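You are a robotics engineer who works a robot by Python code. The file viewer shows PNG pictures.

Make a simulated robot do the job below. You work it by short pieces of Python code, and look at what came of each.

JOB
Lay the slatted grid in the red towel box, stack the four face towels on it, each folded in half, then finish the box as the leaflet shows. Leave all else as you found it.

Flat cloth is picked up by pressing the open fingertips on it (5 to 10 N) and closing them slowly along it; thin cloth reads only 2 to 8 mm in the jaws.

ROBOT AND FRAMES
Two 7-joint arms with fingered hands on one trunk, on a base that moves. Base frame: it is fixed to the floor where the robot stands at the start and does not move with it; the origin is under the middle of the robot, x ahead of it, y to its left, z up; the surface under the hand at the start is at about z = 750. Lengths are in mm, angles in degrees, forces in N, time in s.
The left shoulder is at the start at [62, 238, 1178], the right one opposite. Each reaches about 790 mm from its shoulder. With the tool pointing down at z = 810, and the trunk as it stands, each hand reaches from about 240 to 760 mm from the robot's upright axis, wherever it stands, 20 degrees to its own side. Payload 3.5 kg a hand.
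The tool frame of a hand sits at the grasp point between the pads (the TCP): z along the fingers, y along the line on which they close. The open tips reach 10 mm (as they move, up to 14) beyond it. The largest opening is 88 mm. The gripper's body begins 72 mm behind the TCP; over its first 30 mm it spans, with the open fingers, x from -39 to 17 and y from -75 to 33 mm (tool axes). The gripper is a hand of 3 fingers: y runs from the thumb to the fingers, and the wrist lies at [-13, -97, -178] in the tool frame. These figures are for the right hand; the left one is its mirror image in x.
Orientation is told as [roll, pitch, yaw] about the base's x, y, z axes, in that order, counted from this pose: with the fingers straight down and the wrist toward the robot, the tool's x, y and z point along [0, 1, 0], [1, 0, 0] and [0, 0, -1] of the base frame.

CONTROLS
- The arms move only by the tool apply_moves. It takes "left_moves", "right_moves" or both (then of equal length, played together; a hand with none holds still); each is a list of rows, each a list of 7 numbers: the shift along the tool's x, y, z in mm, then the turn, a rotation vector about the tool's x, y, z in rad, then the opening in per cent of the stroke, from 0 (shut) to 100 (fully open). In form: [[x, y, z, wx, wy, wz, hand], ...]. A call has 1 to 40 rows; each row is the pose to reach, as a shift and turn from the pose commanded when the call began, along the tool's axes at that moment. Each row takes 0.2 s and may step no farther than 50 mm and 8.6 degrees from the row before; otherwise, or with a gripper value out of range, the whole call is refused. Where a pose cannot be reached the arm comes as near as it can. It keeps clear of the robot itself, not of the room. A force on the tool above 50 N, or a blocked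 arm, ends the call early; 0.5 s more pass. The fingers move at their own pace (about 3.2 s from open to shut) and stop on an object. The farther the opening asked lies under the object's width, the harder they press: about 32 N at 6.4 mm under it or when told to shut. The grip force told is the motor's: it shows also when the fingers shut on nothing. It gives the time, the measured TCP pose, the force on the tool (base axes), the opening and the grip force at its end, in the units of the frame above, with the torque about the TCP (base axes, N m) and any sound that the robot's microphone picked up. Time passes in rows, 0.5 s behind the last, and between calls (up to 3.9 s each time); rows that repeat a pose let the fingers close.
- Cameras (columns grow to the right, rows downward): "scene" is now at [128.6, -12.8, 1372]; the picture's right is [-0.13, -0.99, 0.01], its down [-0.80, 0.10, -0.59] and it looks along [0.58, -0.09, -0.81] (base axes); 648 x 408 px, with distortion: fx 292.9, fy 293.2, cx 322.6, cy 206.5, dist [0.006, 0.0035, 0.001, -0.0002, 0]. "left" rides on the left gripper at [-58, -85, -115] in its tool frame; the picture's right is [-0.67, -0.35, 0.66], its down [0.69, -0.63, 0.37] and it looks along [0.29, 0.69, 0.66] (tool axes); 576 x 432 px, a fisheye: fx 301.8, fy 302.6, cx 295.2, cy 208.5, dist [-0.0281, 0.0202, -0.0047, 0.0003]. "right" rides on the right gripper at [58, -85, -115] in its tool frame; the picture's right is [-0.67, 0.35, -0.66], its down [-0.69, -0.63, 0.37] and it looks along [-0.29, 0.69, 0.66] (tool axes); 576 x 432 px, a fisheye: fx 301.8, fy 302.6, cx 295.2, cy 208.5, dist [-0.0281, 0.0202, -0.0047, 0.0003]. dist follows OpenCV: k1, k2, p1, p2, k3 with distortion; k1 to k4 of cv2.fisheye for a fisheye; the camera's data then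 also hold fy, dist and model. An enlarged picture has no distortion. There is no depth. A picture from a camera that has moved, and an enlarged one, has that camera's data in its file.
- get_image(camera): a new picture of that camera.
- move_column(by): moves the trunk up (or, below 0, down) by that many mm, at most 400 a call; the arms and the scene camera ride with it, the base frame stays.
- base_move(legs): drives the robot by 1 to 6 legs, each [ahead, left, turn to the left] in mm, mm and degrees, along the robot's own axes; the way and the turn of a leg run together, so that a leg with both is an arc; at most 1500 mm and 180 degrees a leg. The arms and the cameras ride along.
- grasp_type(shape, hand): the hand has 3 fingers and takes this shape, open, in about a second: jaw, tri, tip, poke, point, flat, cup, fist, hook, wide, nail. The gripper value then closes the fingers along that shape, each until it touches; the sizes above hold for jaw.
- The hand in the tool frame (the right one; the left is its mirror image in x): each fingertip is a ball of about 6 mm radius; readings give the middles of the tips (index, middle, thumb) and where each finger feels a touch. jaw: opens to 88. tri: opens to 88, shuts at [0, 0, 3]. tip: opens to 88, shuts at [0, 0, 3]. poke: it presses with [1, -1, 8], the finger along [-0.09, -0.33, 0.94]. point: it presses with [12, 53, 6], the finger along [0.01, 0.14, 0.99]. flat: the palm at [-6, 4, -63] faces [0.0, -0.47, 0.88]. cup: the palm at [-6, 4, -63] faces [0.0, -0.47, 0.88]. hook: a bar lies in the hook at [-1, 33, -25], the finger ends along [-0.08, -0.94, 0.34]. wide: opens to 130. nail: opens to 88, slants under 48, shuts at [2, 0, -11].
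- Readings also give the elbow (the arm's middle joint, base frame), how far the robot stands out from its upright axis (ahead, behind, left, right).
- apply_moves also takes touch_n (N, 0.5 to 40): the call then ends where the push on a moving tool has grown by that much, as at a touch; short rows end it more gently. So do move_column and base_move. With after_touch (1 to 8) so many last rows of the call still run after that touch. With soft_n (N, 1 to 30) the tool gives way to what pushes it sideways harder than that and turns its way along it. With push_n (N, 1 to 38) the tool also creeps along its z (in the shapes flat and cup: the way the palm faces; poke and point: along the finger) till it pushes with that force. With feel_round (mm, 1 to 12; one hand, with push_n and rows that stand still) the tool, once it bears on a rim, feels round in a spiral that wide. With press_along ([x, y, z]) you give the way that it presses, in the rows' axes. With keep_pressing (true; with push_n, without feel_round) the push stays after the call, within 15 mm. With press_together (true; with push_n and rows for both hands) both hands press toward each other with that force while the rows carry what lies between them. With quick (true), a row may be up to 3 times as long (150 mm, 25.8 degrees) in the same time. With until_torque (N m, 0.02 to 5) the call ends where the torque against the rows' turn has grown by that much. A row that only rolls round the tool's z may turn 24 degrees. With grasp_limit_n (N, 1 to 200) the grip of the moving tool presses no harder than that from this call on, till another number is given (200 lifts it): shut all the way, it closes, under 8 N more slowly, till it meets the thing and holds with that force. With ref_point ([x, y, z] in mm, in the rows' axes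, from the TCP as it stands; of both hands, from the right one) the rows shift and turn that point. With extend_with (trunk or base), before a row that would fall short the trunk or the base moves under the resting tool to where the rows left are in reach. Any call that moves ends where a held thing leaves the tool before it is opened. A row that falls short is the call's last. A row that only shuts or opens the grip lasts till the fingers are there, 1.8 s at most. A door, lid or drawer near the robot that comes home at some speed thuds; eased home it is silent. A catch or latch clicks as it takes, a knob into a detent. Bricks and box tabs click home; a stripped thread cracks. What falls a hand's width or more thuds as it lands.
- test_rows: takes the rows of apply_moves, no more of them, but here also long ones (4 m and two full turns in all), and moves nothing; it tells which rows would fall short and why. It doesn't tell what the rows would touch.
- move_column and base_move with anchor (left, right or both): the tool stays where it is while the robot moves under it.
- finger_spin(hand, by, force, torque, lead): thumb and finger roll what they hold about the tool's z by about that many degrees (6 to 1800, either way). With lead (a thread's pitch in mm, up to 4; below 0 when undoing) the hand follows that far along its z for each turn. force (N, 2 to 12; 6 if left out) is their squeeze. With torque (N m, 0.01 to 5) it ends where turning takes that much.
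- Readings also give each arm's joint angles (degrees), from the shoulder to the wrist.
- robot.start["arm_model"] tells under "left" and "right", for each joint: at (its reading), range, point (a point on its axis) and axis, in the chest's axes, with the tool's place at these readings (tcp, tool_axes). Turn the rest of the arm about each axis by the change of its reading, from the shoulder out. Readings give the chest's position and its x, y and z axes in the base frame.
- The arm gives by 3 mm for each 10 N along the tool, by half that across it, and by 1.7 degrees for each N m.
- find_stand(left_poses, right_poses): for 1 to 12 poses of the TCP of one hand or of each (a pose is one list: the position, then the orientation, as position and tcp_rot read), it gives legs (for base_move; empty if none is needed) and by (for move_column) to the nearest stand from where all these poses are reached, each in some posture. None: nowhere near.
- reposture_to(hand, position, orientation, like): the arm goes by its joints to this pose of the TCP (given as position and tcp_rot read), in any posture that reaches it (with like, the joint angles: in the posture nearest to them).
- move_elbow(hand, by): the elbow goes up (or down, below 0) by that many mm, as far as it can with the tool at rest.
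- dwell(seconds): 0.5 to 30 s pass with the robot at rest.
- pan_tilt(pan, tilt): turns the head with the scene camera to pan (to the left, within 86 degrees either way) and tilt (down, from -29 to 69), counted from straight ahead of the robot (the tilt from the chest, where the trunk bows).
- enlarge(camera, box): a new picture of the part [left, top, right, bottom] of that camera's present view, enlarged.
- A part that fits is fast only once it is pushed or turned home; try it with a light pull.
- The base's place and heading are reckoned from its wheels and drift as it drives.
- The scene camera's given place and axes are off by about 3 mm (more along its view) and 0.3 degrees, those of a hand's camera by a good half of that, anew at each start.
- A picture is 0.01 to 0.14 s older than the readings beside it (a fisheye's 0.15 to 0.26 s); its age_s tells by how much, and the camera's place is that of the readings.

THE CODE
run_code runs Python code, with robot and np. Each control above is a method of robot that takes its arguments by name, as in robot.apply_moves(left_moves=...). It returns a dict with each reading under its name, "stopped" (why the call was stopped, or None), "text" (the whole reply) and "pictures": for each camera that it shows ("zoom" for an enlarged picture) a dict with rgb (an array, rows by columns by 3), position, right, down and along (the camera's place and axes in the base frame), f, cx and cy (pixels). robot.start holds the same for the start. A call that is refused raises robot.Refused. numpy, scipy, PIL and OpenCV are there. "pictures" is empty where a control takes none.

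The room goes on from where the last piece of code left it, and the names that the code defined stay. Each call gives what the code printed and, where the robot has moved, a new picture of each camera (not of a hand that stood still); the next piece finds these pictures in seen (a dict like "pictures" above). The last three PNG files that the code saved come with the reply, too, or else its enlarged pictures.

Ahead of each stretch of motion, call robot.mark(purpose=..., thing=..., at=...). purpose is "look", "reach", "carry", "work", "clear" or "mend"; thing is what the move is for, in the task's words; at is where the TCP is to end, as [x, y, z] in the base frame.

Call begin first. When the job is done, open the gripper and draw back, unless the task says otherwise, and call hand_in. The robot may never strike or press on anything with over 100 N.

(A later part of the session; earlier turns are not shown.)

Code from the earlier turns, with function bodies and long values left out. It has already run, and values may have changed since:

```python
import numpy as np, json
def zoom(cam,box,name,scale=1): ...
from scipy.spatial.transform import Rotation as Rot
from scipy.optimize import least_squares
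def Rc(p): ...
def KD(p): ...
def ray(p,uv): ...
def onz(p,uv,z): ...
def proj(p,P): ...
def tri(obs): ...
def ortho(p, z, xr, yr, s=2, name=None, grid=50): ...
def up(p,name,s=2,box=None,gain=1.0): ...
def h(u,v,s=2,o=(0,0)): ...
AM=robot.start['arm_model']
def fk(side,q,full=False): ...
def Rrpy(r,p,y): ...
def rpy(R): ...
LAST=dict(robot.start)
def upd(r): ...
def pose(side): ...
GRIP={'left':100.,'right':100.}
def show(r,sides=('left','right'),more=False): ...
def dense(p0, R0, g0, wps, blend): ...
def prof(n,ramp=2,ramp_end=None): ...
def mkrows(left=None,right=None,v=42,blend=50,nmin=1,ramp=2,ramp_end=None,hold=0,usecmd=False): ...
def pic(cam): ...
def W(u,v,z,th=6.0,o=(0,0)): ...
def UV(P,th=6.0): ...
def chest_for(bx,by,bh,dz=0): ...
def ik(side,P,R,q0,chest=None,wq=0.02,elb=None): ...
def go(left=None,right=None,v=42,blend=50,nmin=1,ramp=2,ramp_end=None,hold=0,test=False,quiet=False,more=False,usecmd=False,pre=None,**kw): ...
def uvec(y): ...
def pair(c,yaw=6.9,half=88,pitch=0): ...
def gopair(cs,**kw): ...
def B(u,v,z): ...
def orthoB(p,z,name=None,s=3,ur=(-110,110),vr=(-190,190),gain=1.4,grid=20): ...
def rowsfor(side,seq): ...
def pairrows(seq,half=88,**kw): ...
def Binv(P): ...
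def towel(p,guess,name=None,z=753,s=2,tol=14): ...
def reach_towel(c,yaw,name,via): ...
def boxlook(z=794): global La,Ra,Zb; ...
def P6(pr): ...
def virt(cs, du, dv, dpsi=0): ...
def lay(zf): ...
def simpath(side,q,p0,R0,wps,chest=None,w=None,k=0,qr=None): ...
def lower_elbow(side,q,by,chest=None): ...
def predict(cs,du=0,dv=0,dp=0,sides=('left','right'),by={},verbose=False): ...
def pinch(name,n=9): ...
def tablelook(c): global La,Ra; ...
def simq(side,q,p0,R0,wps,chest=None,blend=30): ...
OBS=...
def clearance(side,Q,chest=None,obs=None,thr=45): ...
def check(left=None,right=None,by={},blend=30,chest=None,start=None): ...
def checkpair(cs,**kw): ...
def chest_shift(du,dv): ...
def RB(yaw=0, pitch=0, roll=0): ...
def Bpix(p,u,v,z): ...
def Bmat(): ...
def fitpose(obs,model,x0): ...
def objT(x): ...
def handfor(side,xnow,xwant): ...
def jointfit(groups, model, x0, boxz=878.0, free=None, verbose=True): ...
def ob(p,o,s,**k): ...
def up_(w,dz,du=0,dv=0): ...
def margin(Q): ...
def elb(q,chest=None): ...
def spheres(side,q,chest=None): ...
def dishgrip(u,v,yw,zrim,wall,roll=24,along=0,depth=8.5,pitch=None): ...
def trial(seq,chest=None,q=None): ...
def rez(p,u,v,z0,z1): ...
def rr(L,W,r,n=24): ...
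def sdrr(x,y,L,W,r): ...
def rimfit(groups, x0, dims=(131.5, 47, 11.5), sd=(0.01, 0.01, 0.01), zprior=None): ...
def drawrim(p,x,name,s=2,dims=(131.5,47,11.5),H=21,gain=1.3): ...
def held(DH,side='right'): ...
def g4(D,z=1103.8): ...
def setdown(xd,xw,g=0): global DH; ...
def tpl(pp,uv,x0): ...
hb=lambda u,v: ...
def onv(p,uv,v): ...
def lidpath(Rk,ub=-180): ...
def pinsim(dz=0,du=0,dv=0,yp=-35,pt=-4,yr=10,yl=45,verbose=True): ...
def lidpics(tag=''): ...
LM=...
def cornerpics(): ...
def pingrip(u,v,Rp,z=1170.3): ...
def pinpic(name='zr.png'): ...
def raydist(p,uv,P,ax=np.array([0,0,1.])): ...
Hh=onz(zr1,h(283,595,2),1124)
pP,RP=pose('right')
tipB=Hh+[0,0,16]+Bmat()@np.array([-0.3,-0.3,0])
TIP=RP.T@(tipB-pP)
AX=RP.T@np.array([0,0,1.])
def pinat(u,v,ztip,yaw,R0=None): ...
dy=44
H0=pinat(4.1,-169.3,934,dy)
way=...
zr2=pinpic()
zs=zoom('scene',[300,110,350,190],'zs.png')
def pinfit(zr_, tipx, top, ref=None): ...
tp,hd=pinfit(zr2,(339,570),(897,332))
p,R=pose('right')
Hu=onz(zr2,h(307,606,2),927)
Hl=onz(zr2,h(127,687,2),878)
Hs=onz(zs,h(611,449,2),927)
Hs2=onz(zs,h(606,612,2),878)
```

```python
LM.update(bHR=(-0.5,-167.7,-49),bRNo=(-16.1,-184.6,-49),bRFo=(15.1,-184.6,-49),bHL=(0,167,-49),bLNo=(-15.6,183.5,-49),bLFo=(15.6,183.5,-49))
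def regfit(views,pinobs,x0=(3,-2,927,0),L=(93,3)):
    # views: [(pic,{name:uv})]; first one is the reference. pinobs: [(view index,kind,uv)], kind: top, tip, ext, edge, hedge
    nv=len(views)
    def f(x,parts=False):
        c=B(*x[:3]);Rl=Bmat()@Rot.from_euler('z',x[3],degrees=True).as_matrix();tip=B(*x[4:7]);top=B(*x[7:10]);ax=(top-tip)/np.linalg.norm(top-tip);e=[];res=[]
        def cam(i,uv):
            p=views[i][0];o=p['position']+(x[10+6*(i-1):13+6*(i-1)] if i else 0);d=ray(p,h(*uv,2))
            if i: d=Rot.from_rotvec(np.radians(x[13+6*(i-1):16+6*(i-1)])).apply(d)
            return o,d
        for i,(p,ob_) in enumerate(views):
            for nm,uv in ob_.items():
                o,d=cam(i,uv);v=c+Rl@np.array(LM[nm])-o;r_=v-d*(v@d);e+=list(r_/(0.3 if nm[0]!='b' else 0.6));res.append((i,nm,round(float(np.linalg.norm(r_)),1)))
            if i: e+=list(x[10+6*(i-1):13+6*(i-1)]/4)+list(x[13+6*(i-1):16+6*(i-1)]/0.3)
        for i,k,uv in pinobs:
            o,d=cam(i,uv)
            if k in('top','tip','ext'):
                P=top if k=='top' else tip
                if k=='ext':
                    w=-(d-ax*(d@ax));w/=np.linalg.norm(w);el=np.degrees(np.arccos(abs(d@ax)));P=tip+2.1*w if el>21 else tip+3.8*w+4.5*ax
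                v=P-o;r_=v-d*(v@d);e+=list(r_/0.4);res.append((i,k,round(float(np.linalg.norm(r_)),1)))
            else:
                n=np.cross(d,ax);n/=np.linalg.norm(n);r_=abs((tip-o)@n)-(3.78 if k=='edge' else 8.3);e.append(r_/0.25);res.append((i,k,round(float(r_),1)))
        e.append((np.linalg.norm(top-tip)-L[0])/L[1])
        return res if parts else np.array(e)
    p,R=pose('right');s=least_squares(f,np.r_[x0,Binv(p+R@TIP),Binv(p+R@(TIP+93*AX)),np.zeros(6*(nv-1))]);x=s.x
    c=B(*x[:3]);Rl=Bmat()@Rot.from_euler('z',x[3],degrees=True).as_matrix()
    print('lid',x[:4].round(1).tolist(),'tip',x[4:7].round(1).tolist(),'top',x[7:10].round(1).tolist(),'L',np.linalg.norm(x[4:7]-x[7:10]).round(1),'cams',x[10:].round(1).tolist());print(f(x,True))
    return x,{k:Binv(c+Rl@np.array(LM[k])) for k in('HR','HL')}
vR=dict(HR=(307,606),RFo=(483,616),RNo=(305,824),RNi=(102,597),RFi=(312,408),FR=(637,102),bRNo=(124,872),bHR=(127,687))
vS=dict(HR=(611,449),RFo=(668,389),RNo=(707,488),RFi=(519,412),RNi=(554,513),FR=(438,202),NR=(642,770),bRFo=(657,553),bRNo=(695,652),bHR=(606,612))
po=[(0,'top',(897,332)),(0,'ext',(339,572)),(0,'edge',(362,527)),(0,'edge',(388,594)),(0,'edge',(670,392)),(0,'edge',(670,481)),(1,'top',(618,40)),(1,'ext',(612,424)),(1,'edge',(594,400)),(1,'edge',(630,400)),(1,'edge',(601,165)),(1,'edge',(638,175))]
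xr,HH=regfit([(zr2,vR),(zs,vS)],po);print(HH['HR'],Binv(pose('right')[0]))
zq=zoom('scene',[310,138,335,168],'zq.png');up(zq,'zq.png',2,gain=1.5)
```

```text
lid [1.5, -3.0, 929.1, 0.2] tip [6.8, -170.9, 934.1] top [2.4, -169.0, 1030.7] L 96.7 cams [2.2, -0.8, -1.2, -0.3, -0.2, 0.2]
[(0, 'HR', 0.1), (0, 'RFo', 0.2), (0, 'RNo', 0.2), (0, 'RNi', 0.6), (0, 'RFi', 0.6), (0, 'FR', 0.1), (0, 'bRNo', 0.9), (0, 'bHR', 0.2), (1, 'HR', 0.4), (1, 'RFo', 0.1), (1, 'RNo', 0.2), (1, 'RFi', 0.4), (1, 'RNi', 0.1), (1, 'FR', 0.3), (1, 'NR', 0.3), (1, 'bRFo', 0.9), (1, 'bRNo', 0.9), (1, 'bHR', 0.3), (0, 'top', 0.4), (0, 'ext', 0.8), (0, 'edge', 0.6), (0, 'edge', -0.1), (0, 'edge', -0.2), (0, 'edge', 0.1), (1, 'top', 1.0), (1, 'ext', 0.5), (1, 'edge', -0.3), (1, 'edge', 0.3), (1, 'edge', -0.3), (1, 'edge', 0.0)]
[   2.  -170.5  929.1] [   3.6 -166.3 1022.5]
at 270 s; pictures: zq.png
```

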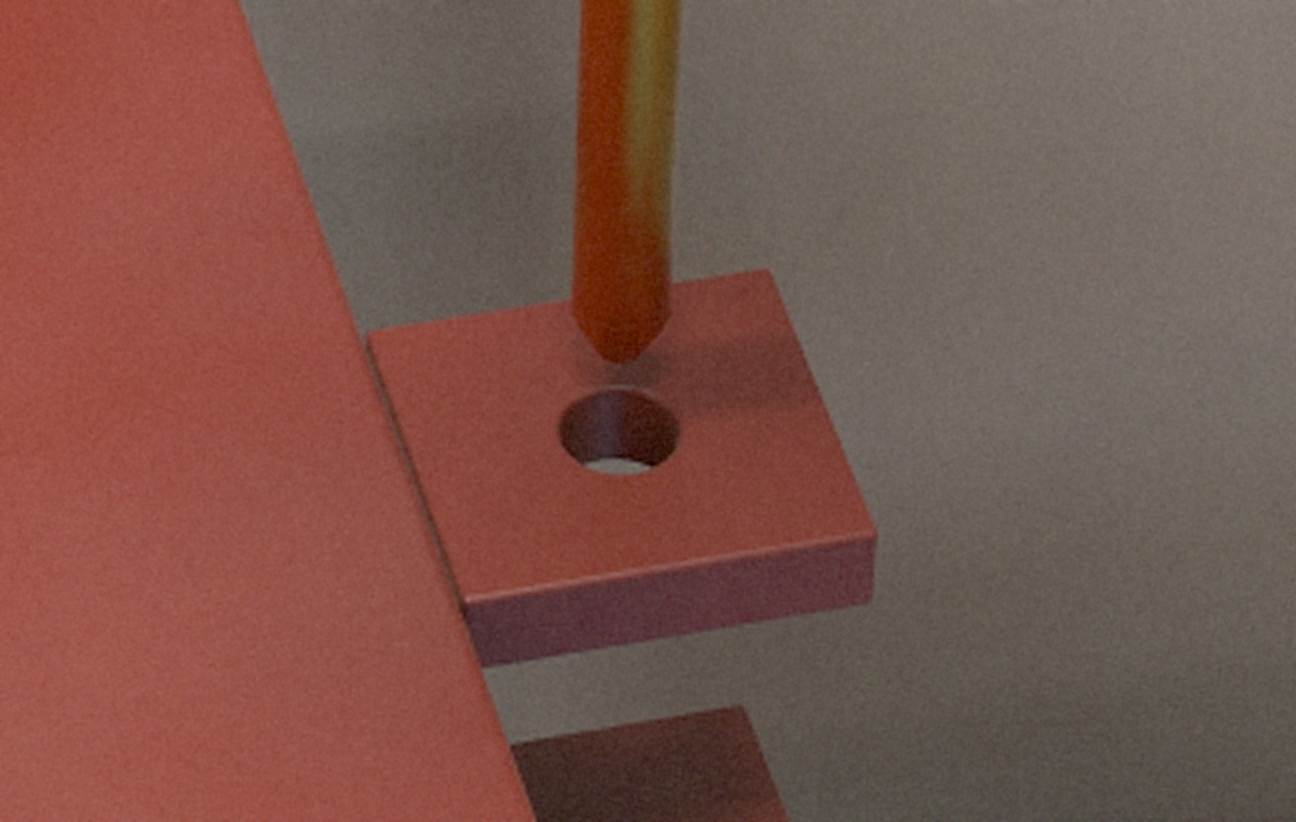

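```python
def rightpin(tip,lean,dtip,L=96):
    # turn about the tip till the pin is upright, then shift the tip
    p,R=pose('right');T=B(*tip);ax=Bmat()@np.array([-lean[0],-lean[1],L]);ax/=np.linalg.norm(ax)
    w=np.cross(ax,[0,0,1.]);D=Rot.from_rotvec(w/np.linalg.norm(w)*np.arcsin(np.linalg.norm(w))).as_matrix()
    return T+Bmat()@np.array([*dtip,0])+D@(p-T),D@R
G=rightpin(xr[4:7],(3.5,-1.0),(-4.7,0.6));print(Binv(G[0]),rpy(G[1]))
p,R=pose('right');mid=((p+G[0])/2,R@Rot.from_rotvec(Rot.from_matrix(R.T@G[1]).as_rotvec()/2).as_matrix())
W_=[(*mid,0),(G[0]+[0,0,-0.5],G[1],0)]+[(G[0]+[0,0,-dz],G[1],0) for dz in(2,4.5,8,12,17,22,27,32,37,42,46)]
r=upd(robot.apply_moves(right_moves=rowsfor('right',W_),touch_n=6));show(r,['right'],True)
zr3=pinpic()
zs=zoom('scene',[300,120,350,190],'zs.png');up(zs,'zs.png',2,gain=1.5)
```

```text
[   2.1 -166.6 1022.6] [ 0.9 -2.  18.4]
t 272.6 stopped: None
  right [636.0, -13.9, 976.2] [1.2, -2.3, 18.5] F [-0.3, 0.7, -4.6] M [0.02, -0.16, 0.16] open 10.2 gf 12.1 elb [385.0, -305.0, 1128.0]
    q [69.3, 53.9, -55.2, 99.2, 75.0, -79.7, 72.0] tips [[5.0, 11.2, 2.5], [-10.1, 8.8, 3.3], [0.7, -13.3, 3.3]]
  > right_touch: [[3.4, 7.4, 1.8], [-7.4, 6.0, 2.5], [-0.2, -8.8, 2.6]]
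  > right joints allow a turn about the tool's z of: [110.0, -120.0]
at 273 s; pictures: scene, right, zr.png, zs.png
```

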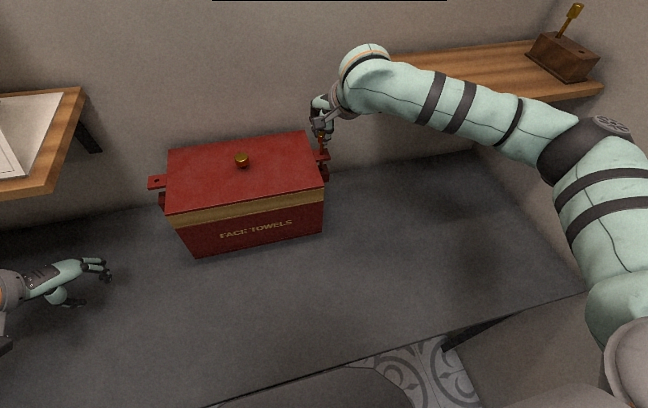

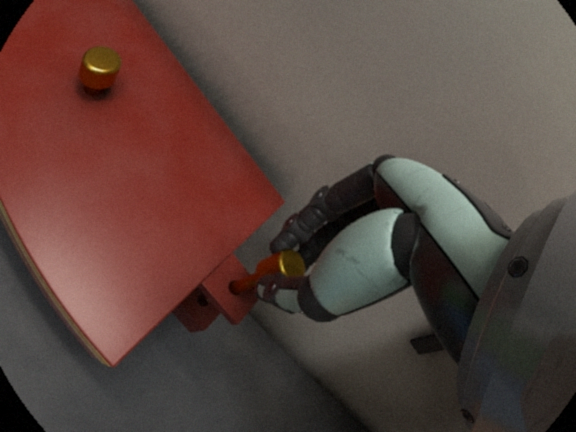

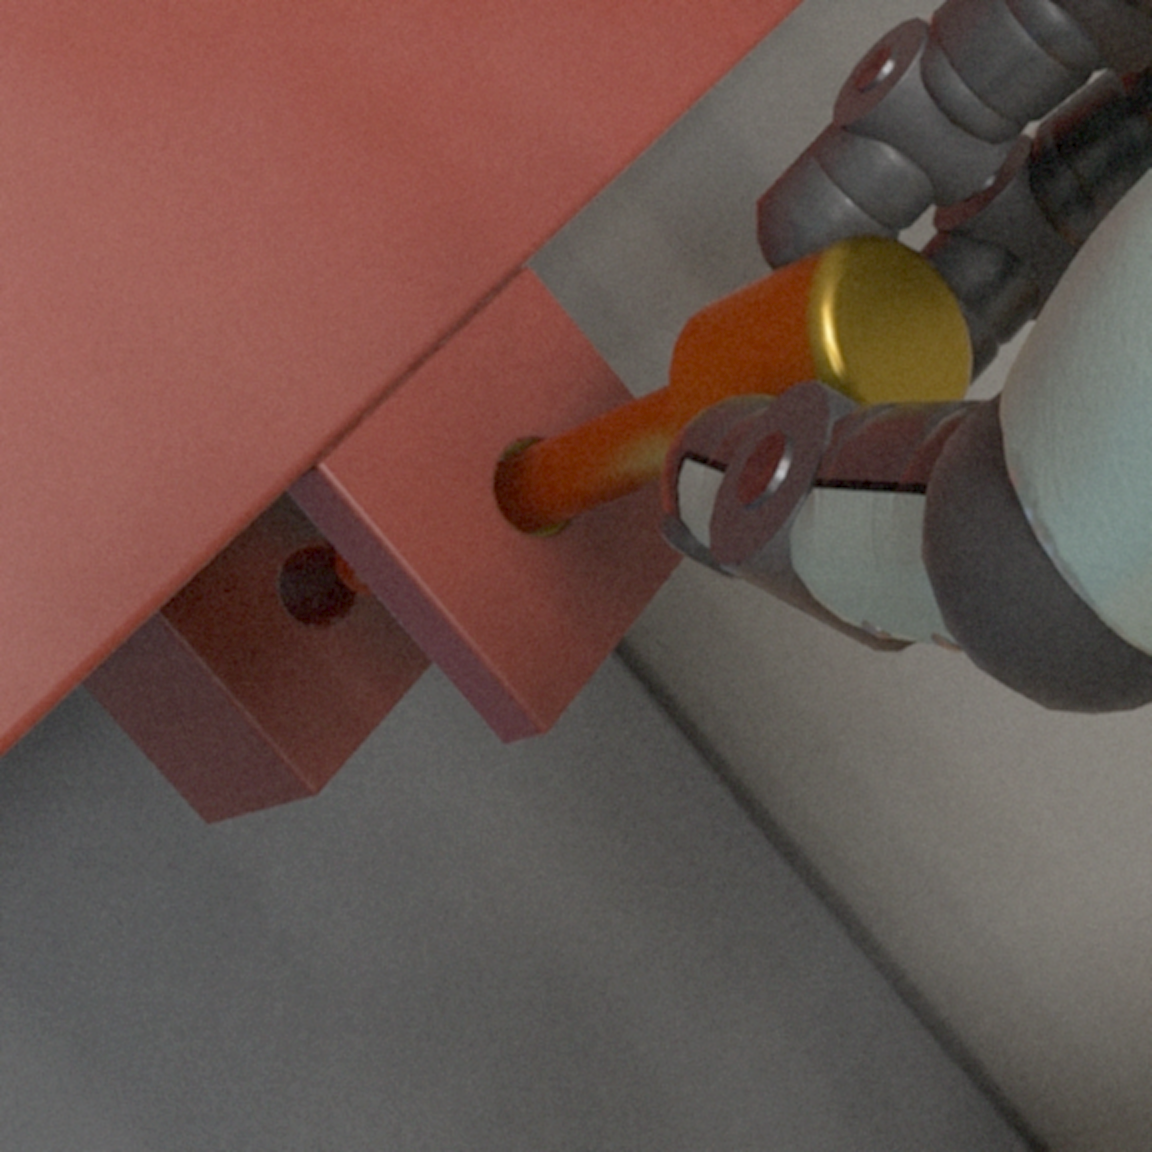

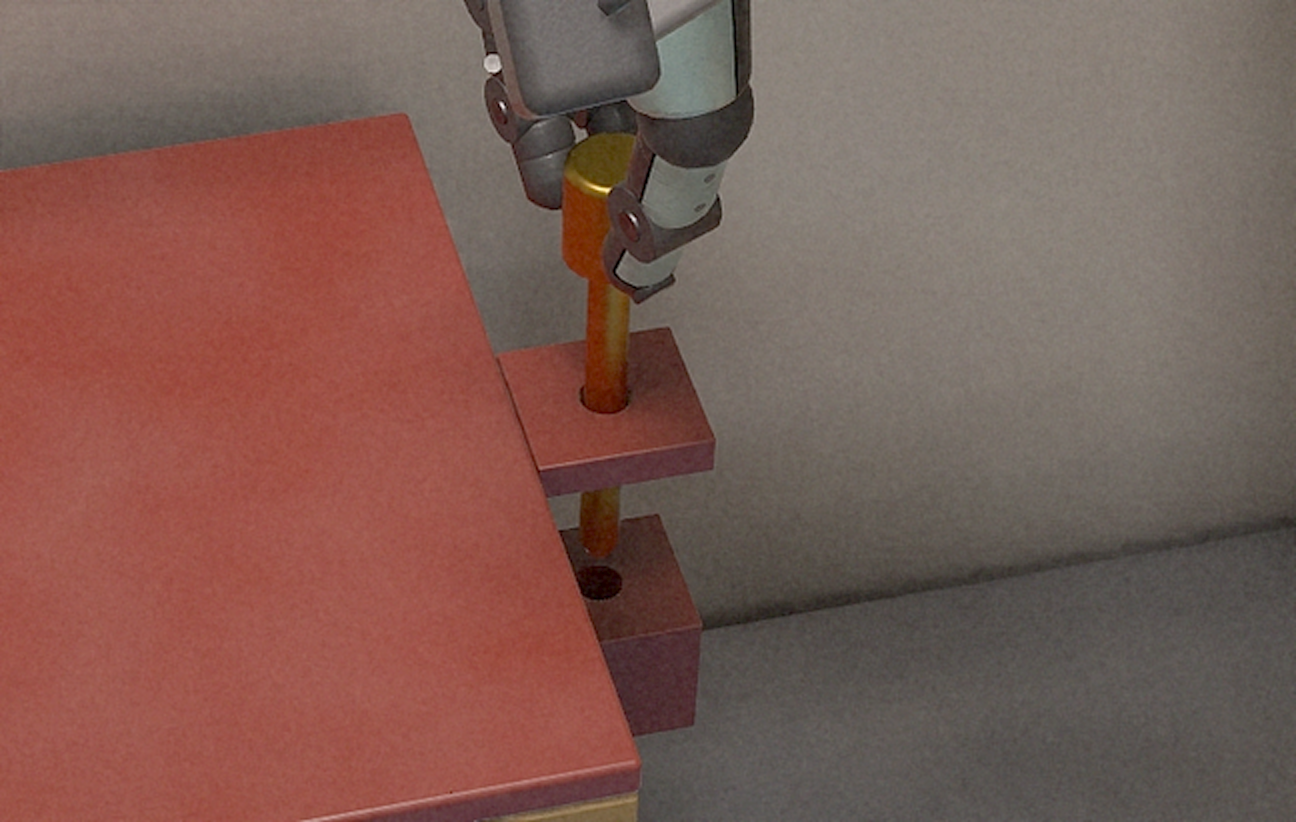

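```python
robot.mark(purpose='work',thing='first brass pin',at=(pose('right')[0]-[0,0,36]).round().tolist())
p,R=pose('right')
W_=[(p+[0,0,-dz],R,0) for dz in(3,7,11,16,21,26,30,33,35,37,39)]
r=upd(robot.apply_moves(right_moves=rowsfor('right',W_),touch_n=6));show(r,['right'],True)
zr3=pinpic()
zs=zoom('scene',[300,125,350,190],'zs.png');up(zs,'zs.png',2,gain=1.5)
```

```text
t 275.4 stopped: stopped in row 11 (right hand): the force on the tool changed by as much as was asked; the commanded pose now lies on the row's line, as far along as the tool got
  right [636.0, -14.0, 942.1] [1.2, -2.4, 18.4] F [-0.9, 1.7, -1.1] M [-0.12, -0.23, 0.15] open 11.2 gf 12.1 elb [381.0, -303.0, 1109.0]
    q [65.8, 52.3, -56.2, 98.0, 69.9, -76.2, 71.3] tips [[6.0, 10.4, 2.7], [-10.1, 8.8, 3.3], [0.4, -12.6, 2.5]]
  > right_touch: [[2.4, 7.1, 1.2], [-7.7, 6.3, 2.6], [-0.1, -8.9, 2.9]]
  > right joints allow a turn about the tool's z of: [80.0, -110.0]
  > stopped in row 11 (right hand): the force on the tool changed by as much as was asked; the commanded pose now lies on the row's line, as far along as the tool got
at 275 s; pictures: scene, right, zr.png, zs.png
```

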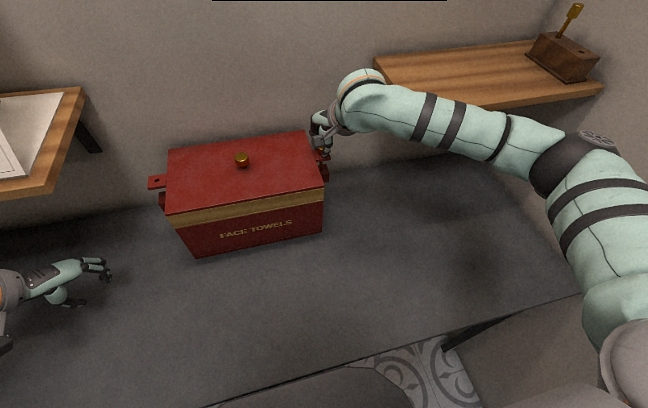

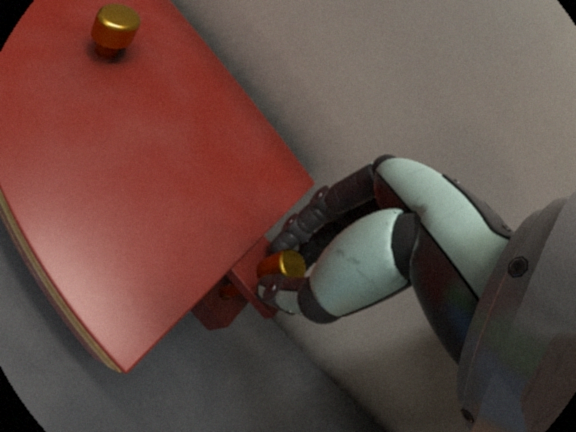

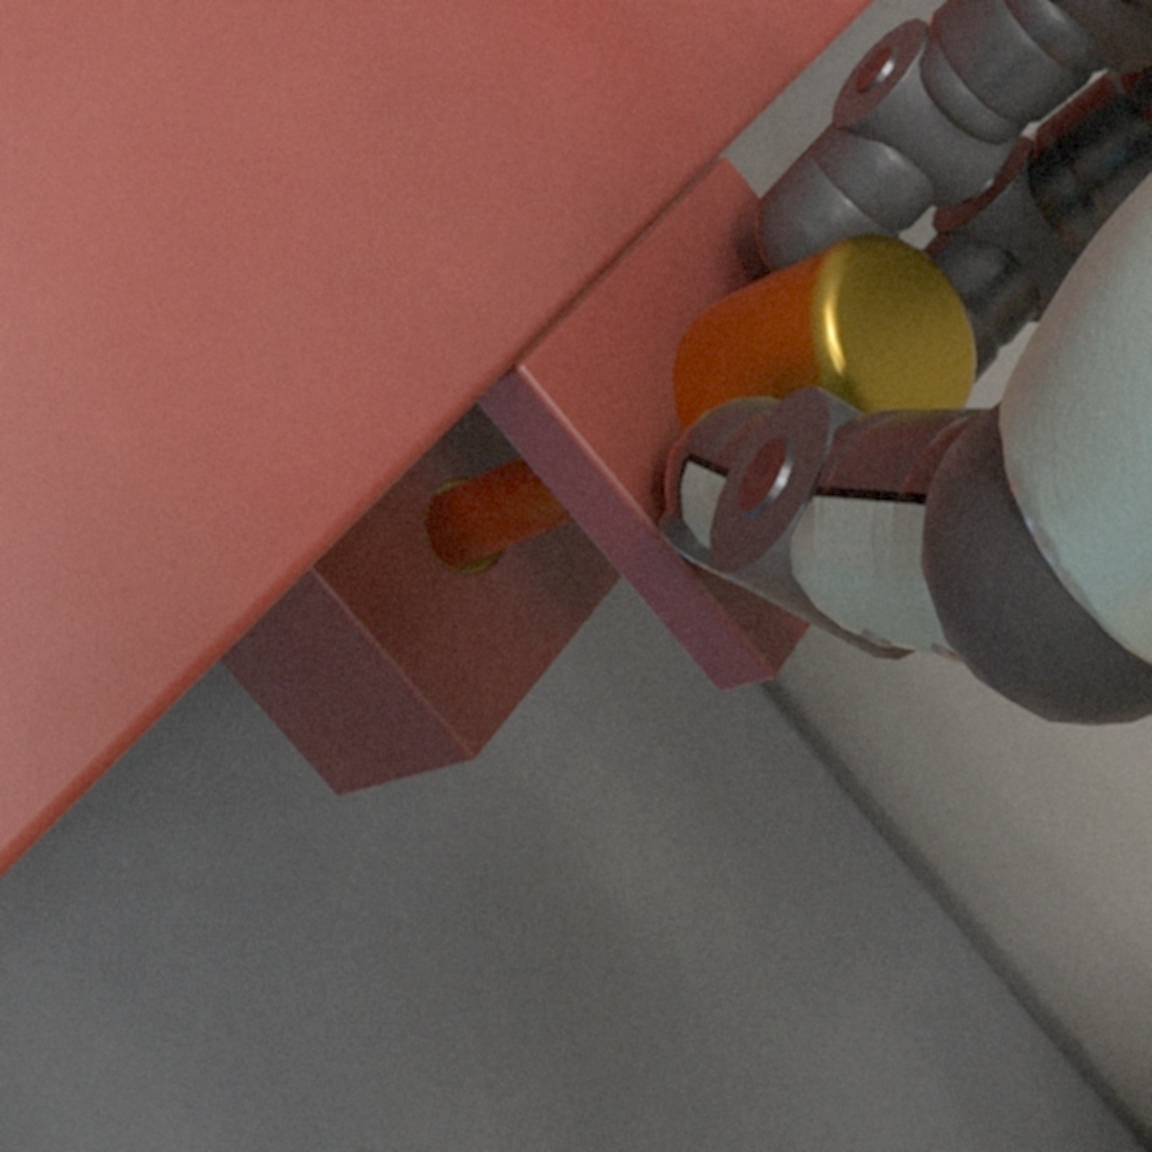

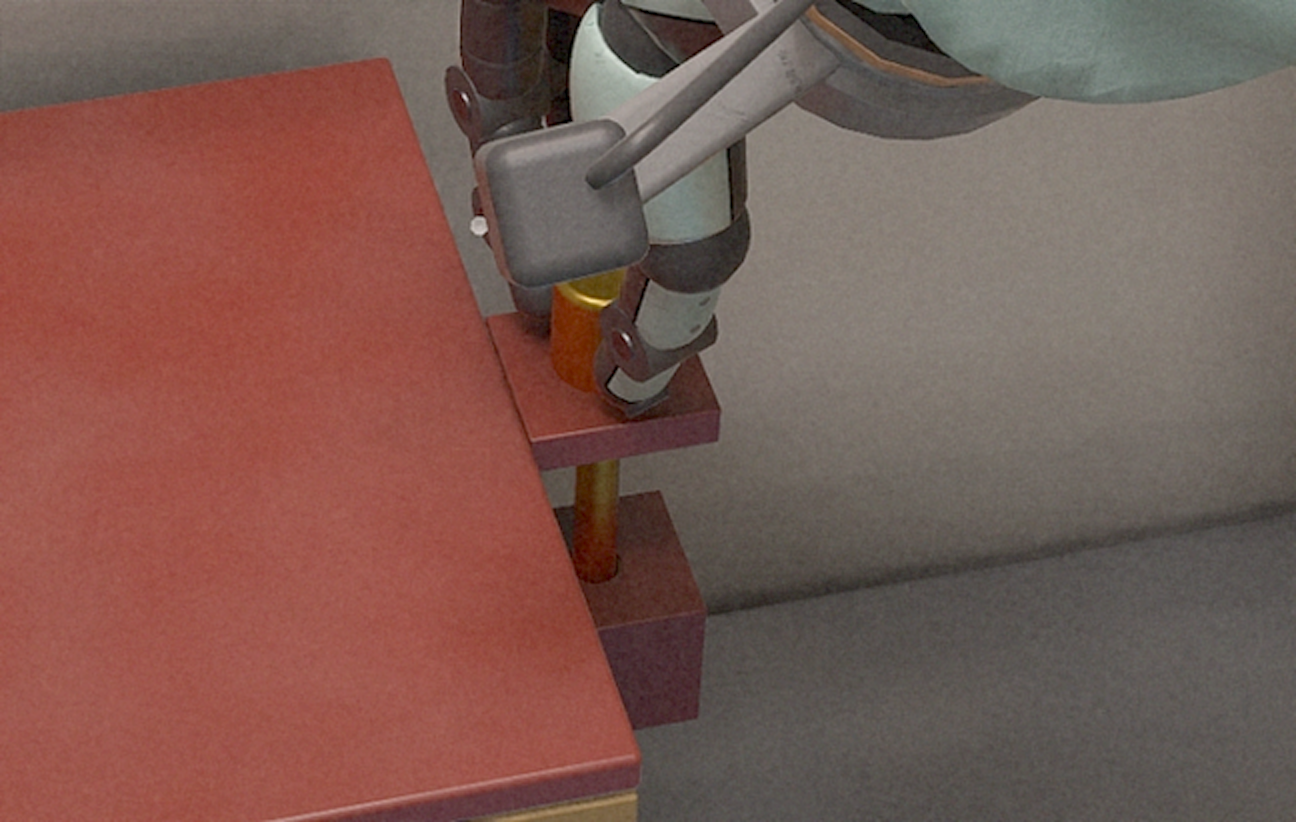

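```python
p,R=pose('right');q0=np.array(LAST['right_joint angles']);rg=np.array(AM['right']['range'])
OBS2={k:v for k,v in OBS.items() if k!='pins'}
for yp,pt,yl in((-32,-4,45),(-38,-6,45),(-38,-8,55),(-42,-6,60),(-34,-8,35)):
    Rf=RB(yp,pt);F=pingrip(13.5,-646.3,Rf);HL=(B(2,166,942),RB(yl,pt+2))
    legs=[[(p+[0,0,60],R),(B(-10,-215,1150),RB(-5,pt)),(B(-10,-450,1205),Rf),up_(F,38,-8,45),up_(F,27),F],[up_(F,48)],[up_(F,48,-6,90),(B(-15,-280,1200),RB(0,pt)),(B(-8,60,1085),HL[1]),up_(HL,110,0,-8),up_(HL,80),HL]]
    q=q0;p0=(p,R);print(yp,pt,yl)
    for w in legs:
        Q=simq('right',q,*p0,w);q=Q[-1];p0=w[-1];mg=np.minimum(Q-rg[:,0],rg[:,1]-Q).min(0)
        print('   q',q.round(),'margin',mg.min().round(),'j',mg.argmin()+1,'min j4',Q[:,3].min().round(),clearance('right',Q,None,OBS2,thr=35))
```

```text
-32 -4 45
   q [ 87.  73. -46.  33.  90. -85.  34.] margin 28.0 j 4 min j4 30.0 {'Rshelf': (22, 'fore', 0), 'Rwall': (19, 'knuckle', 67)}
   q [106.  63. -49.   6.  84. -84.  19.] margin 4.0 j 4 min j4 6.0 {'Rwall': (19, 'knuckle', 4)}
   q [110. -23. -28. -21.  82. -46. -16.] margin -77.0 j 4 min j4 -75.0 {'Rwall': (21, 'knuckle', 0)}
-38 -6 45
   q [ 85.  76. -48.  41.  87. -84.  45.] margin 37.0 j 4 min j4 39.0 {'Rshelf': (22, 'fore', 0), 'Rwall': (19, 'knuckle', 67)}
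   q [ 97.  70. -49.  27.  84. -87.  38.] margin 25.0 j 4 min j4 27.0 {'Rwall': (19, 'knuckle', 0)}
   q [ 86.   2. -60.  47.  74. -60.  33.] margin 25.0 j 4 min j4 27.0 {'Rwall': (19, 'knuckle', 0)}
-38 -8 55
   q [ 83.  78. -48.  45.  86. -82.  47.] margin 40.0 j 4 min j4 44.0 {'Rshelf': (22, 'fore', 0), 'Rwall': (21, 'knuckle', 67)}
   q [ 93.  73. -48.  34.  84. -87.  42.] margin 32.0 j 4 min j4 34.0 {'Rwall': (21, 'knuckle', 5)}
   q [ 84.   2. -56.  45.  80. -57.  15.] margin 25.0 j 2 min j4 34.0 {'Rwall': (21, 'knuckle', 0)}
-42 -6 60
   q [ 86.  75. -50.  41.  86. -85.  51.] margin 37.0 j 4 min j4 39.0 {'Rshelf': (22, 'fore', 0), 'Rwall': (19, 'knuckle', 67)}
   q [ 97.  70. -51.  27.  83. -88.  43.] margin 25.0 j 4 min j4 27.0 {'Rwall': (19, 'knuckle', 5)}
   q [ 86.  -0. -53.  38.  87. -60.   4.] margin 23.0 j 2 min j4 27.0 {'Rwall': (19, 'knuckle', 0)}
-34 -8 35
   q [ 82.  78. -46.  44.  88. -81.  42.] margin 40.0 j 4 min j4 43.0 {'Rshelf': (22, 'fore', 0), 'Rwall': (21, 'knuckle', 67)}
   q [ 92.  74. -46.  33.  86. -86.  36.] margin 31.0 j 4 min j4 33.0 {'Rwall': (21, 'knuckle', 0)}
   q [ 86.   3. -65.  52.  65. -62.  53.] margin 26.0 j 2 min j4 33.0 {'Rwall': (21, 'knuckle', 0)}
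at 275 s; pictures: none, as the robot has not moved
```

```python
Rf=RB(-36,-7);F=pingrip(13.5,-646.3,Rf,1171)
robot.mark(purpose='clear',thing='first brass pin',at=(p+[0,0,55]).round().tolist())
r=go(right=[(p+[0,0,55],R,36)],pre={'right':[36,36,36]},v=25,ramp_end=1)
way=[(B(-10,-215,1150),RB(-5,-6),36),(B(-10,-450,1205),Rf,36),(*up_(F,38,-8,45),36),(*up_(F,26),36)]
check(right=[w[:2] for w in way]+[F])
robot.mark(purpose='reach',thing='second brass pin',at=F[0].round().tolist())
r=go(right=way,v=40,ramp_end=4,more=True)
zr=zoom('right',[170,210,330,370],'zr.png');up(zr,'zr.png',2,gain=1.5)
zp2=zoom('scene',[520,0,625,90],'zp.png');up(zp2,'zp.png',2,gain=1.5)
zs=zoom('scene',[300,130,350,190],'zs.png');up(zs,'zs.png',2,gain=1.5)
```

```text
t 278.3 stopped: None
  right [636.0, -14.0, 996.7] [1.2, -2.4, 18.4] F [0.5, 0.9, -3.6] M [0.07, -0.07, 0.02] open 31.6 gf 0.0 elb [387.0, -305.0, 1138.0]
  > right joints allow a turn about the tool's z of: [110.0, -120.0]
right n 63 q end [ 83.4  76.7 -46.8  42.6  87.5 -82.9  43.5] limit margin 39.0 j 4 {'Rwall': (20, 'knuckle', 62), 'pins': (29, 'thumb', 62)}
t 283.0 stopped: None
  right [702.1, -486.8, 1201.0] [0.0, -6.8, -29.2] F [0.4, 0.4, -2.6] M [-0.2, -0.09, 0.02] open 31.6 gf 0.2 elb [340.0, -360.0, 1253.0]
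    q [88.8, 74.9, -45.5, 38.4, 86.3, -87.2, 41.9] tips [[4.8, 21.8, 2.6], [-9.5, 21.5, 3.6], [0.8, -22.4, 2.4]]
  > right joints allow a turn about the tool's z of: [40.0, -20.0]
at 283 s; pictures: scene, right, zr.png, zp.png, zs.png
```

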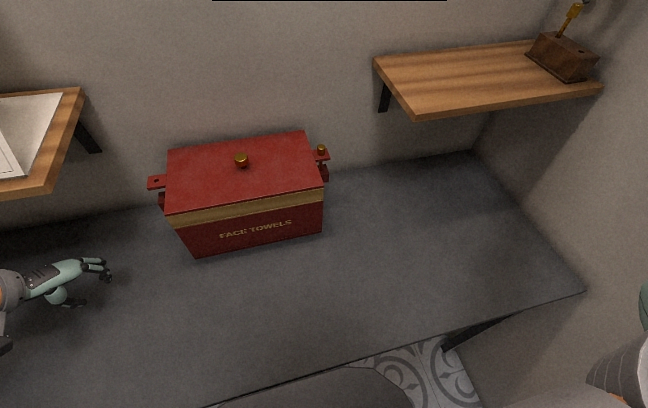

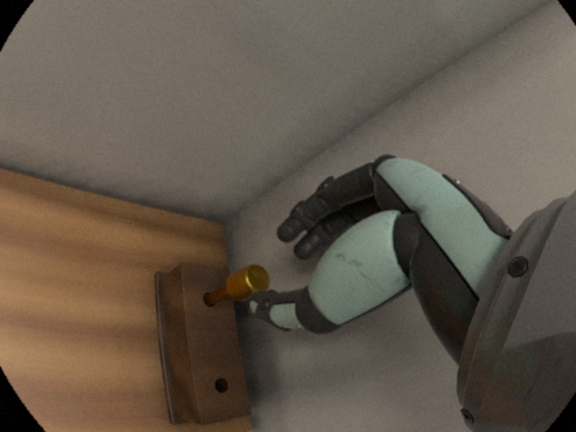

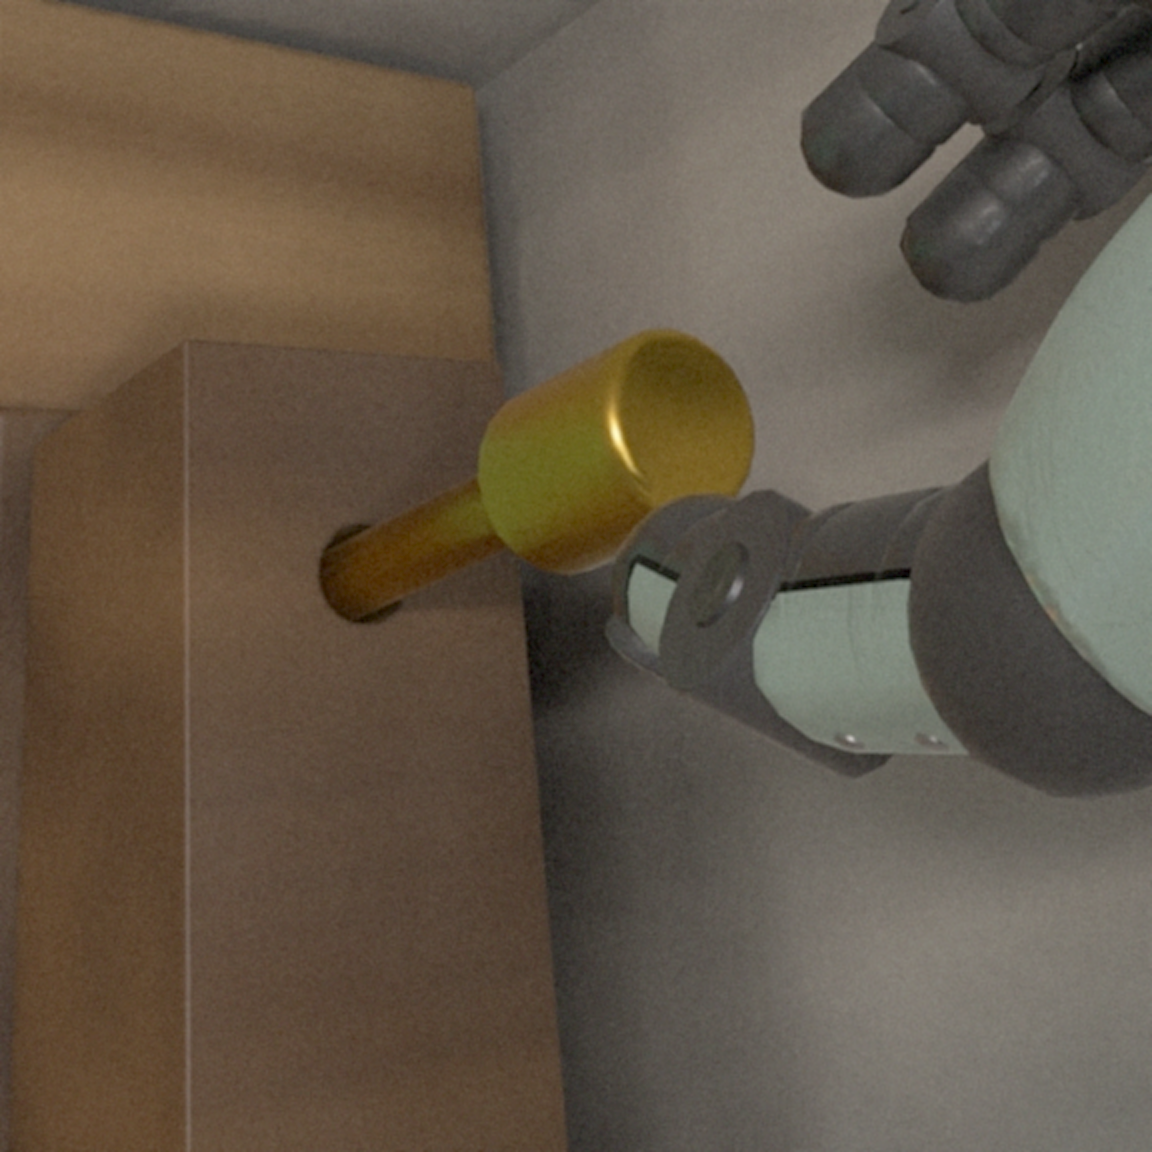

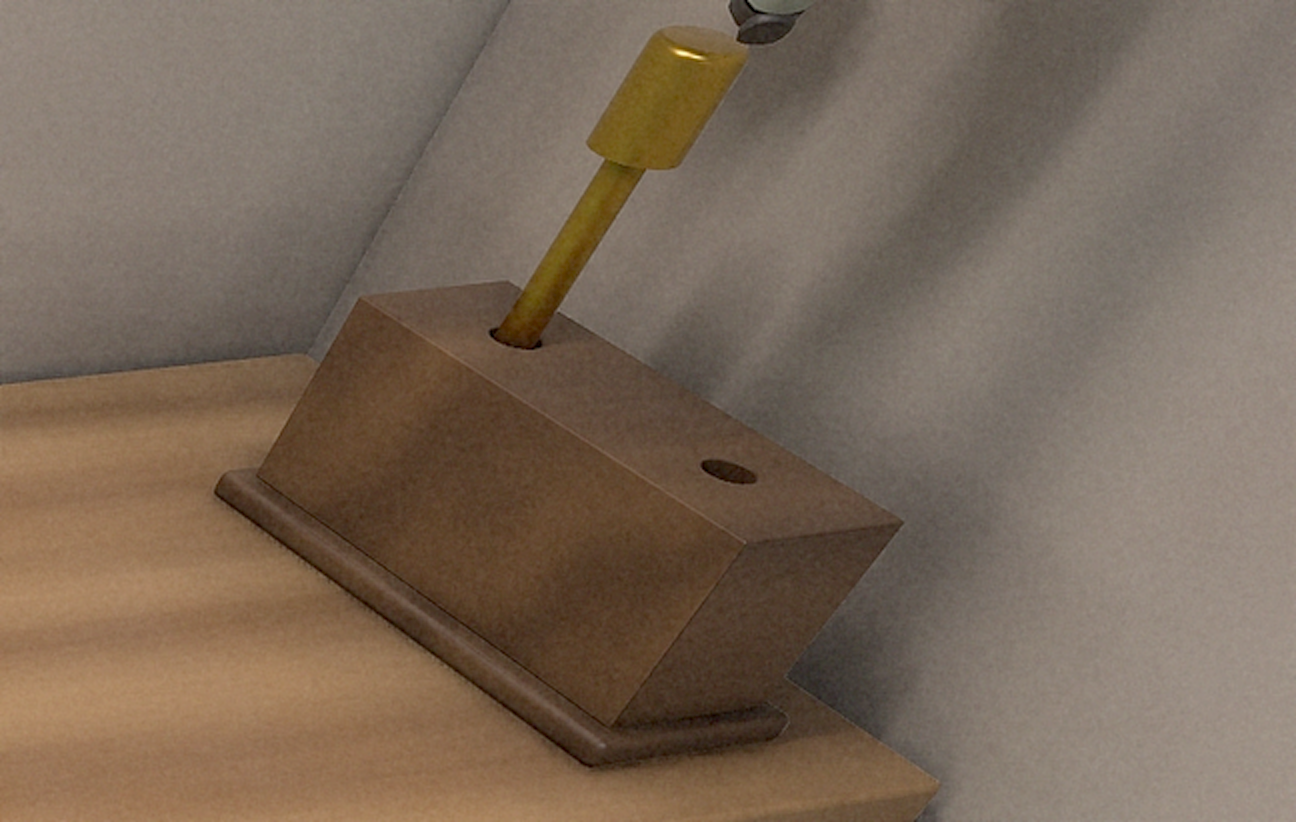

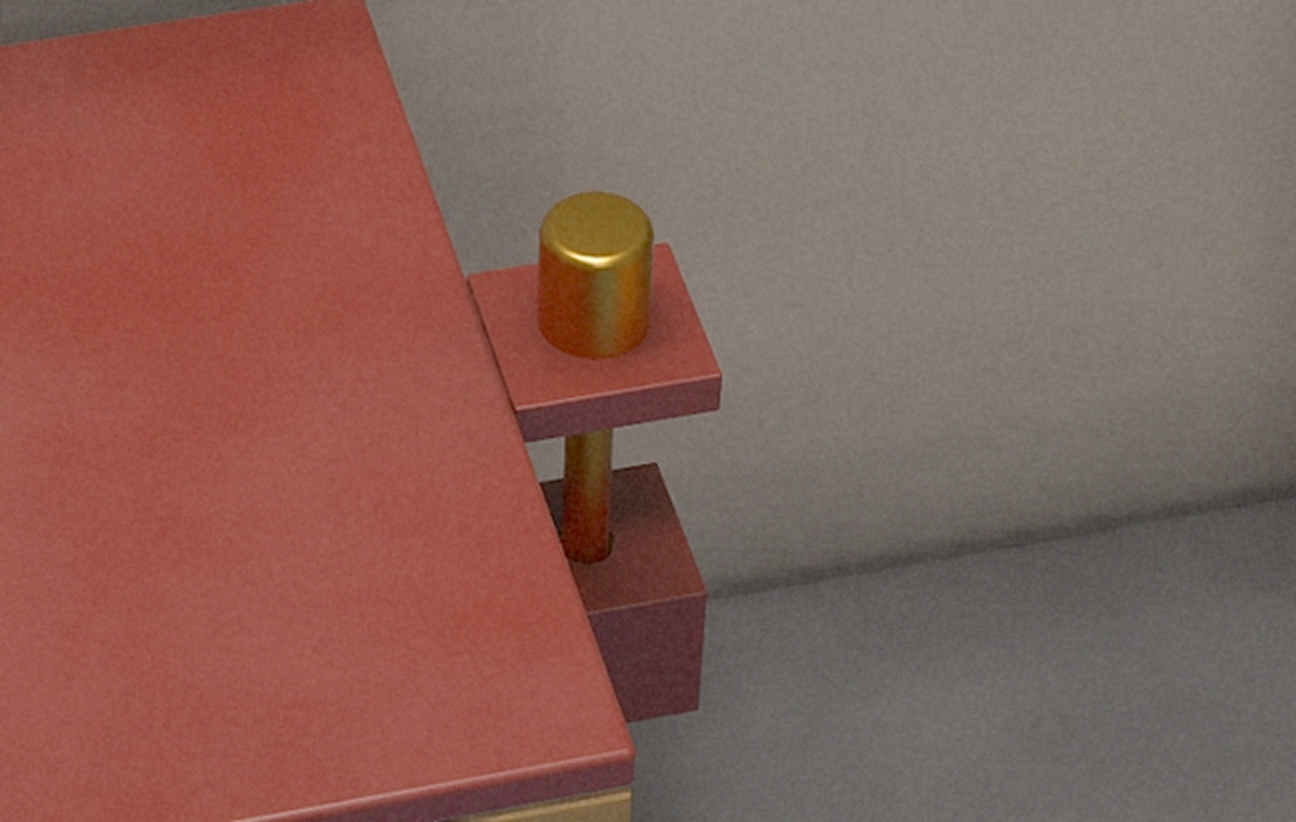

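```python
a1=Binv(onz(zr,h(364,573,2),1124));a2=Binv(onz(zr,h(682,421,2),1179));print(a1,a2)
c_=(a1[:2]+a2[:2])/2;assert np.abs(c_-[13.5,-646.3]).max()<3
F=pingrip(*c_,Rf,1171);print(Binv(F[0]))
rows=rowsfor('right',[(F[0]+[0,0,dz],F[1],gr) for dz,gr in((23,36),(16,35),(9,33),(3,30),(0,24),(0,0),(0,0),(0,0))])
r=upd(robot.apply_moves(right_moves=rows));GRIP['right']=0;show(r,['right'],True)
zr0=pinpic()
zp2=zoom('scene',[520,0,625,90],'zp.png');up(zp2,'zp.png',2,gain=1.5)
```

```text
[  13.8 -645.5 1124. ] [  13.6 -645.8 1179. ]
[  13.5 -643.3 1173.6]
t 286.0 stopped: None
  right [701.3, -486.5, 1173.5] [-0.5, -7.0, -29.7] F [-0.1, -0.5, -2.5] M [-0.02, -0.21, 0.14] open 12.0 gf 9.7 elb [330.0, -374.0, 1237.0]
    q [82.7, 77.2, -45.3, 45.1, 86.6, -84.8, 45.7] tips [[4.8, 12.3, 3.0], [-9.4, 10.5, 3.4], [0.0, -13.3, 2.2]]
  > right_touch: [[3.3, 9.6, 2.5], [-5.5, 7.0, 3.1], [-1.4, -7.9, 3.4]]
  > right joints allow a turn about the tool's z of: [40.0, -30.0]
at 286 s; pictures: scene, right, zr.png, zp.png
```

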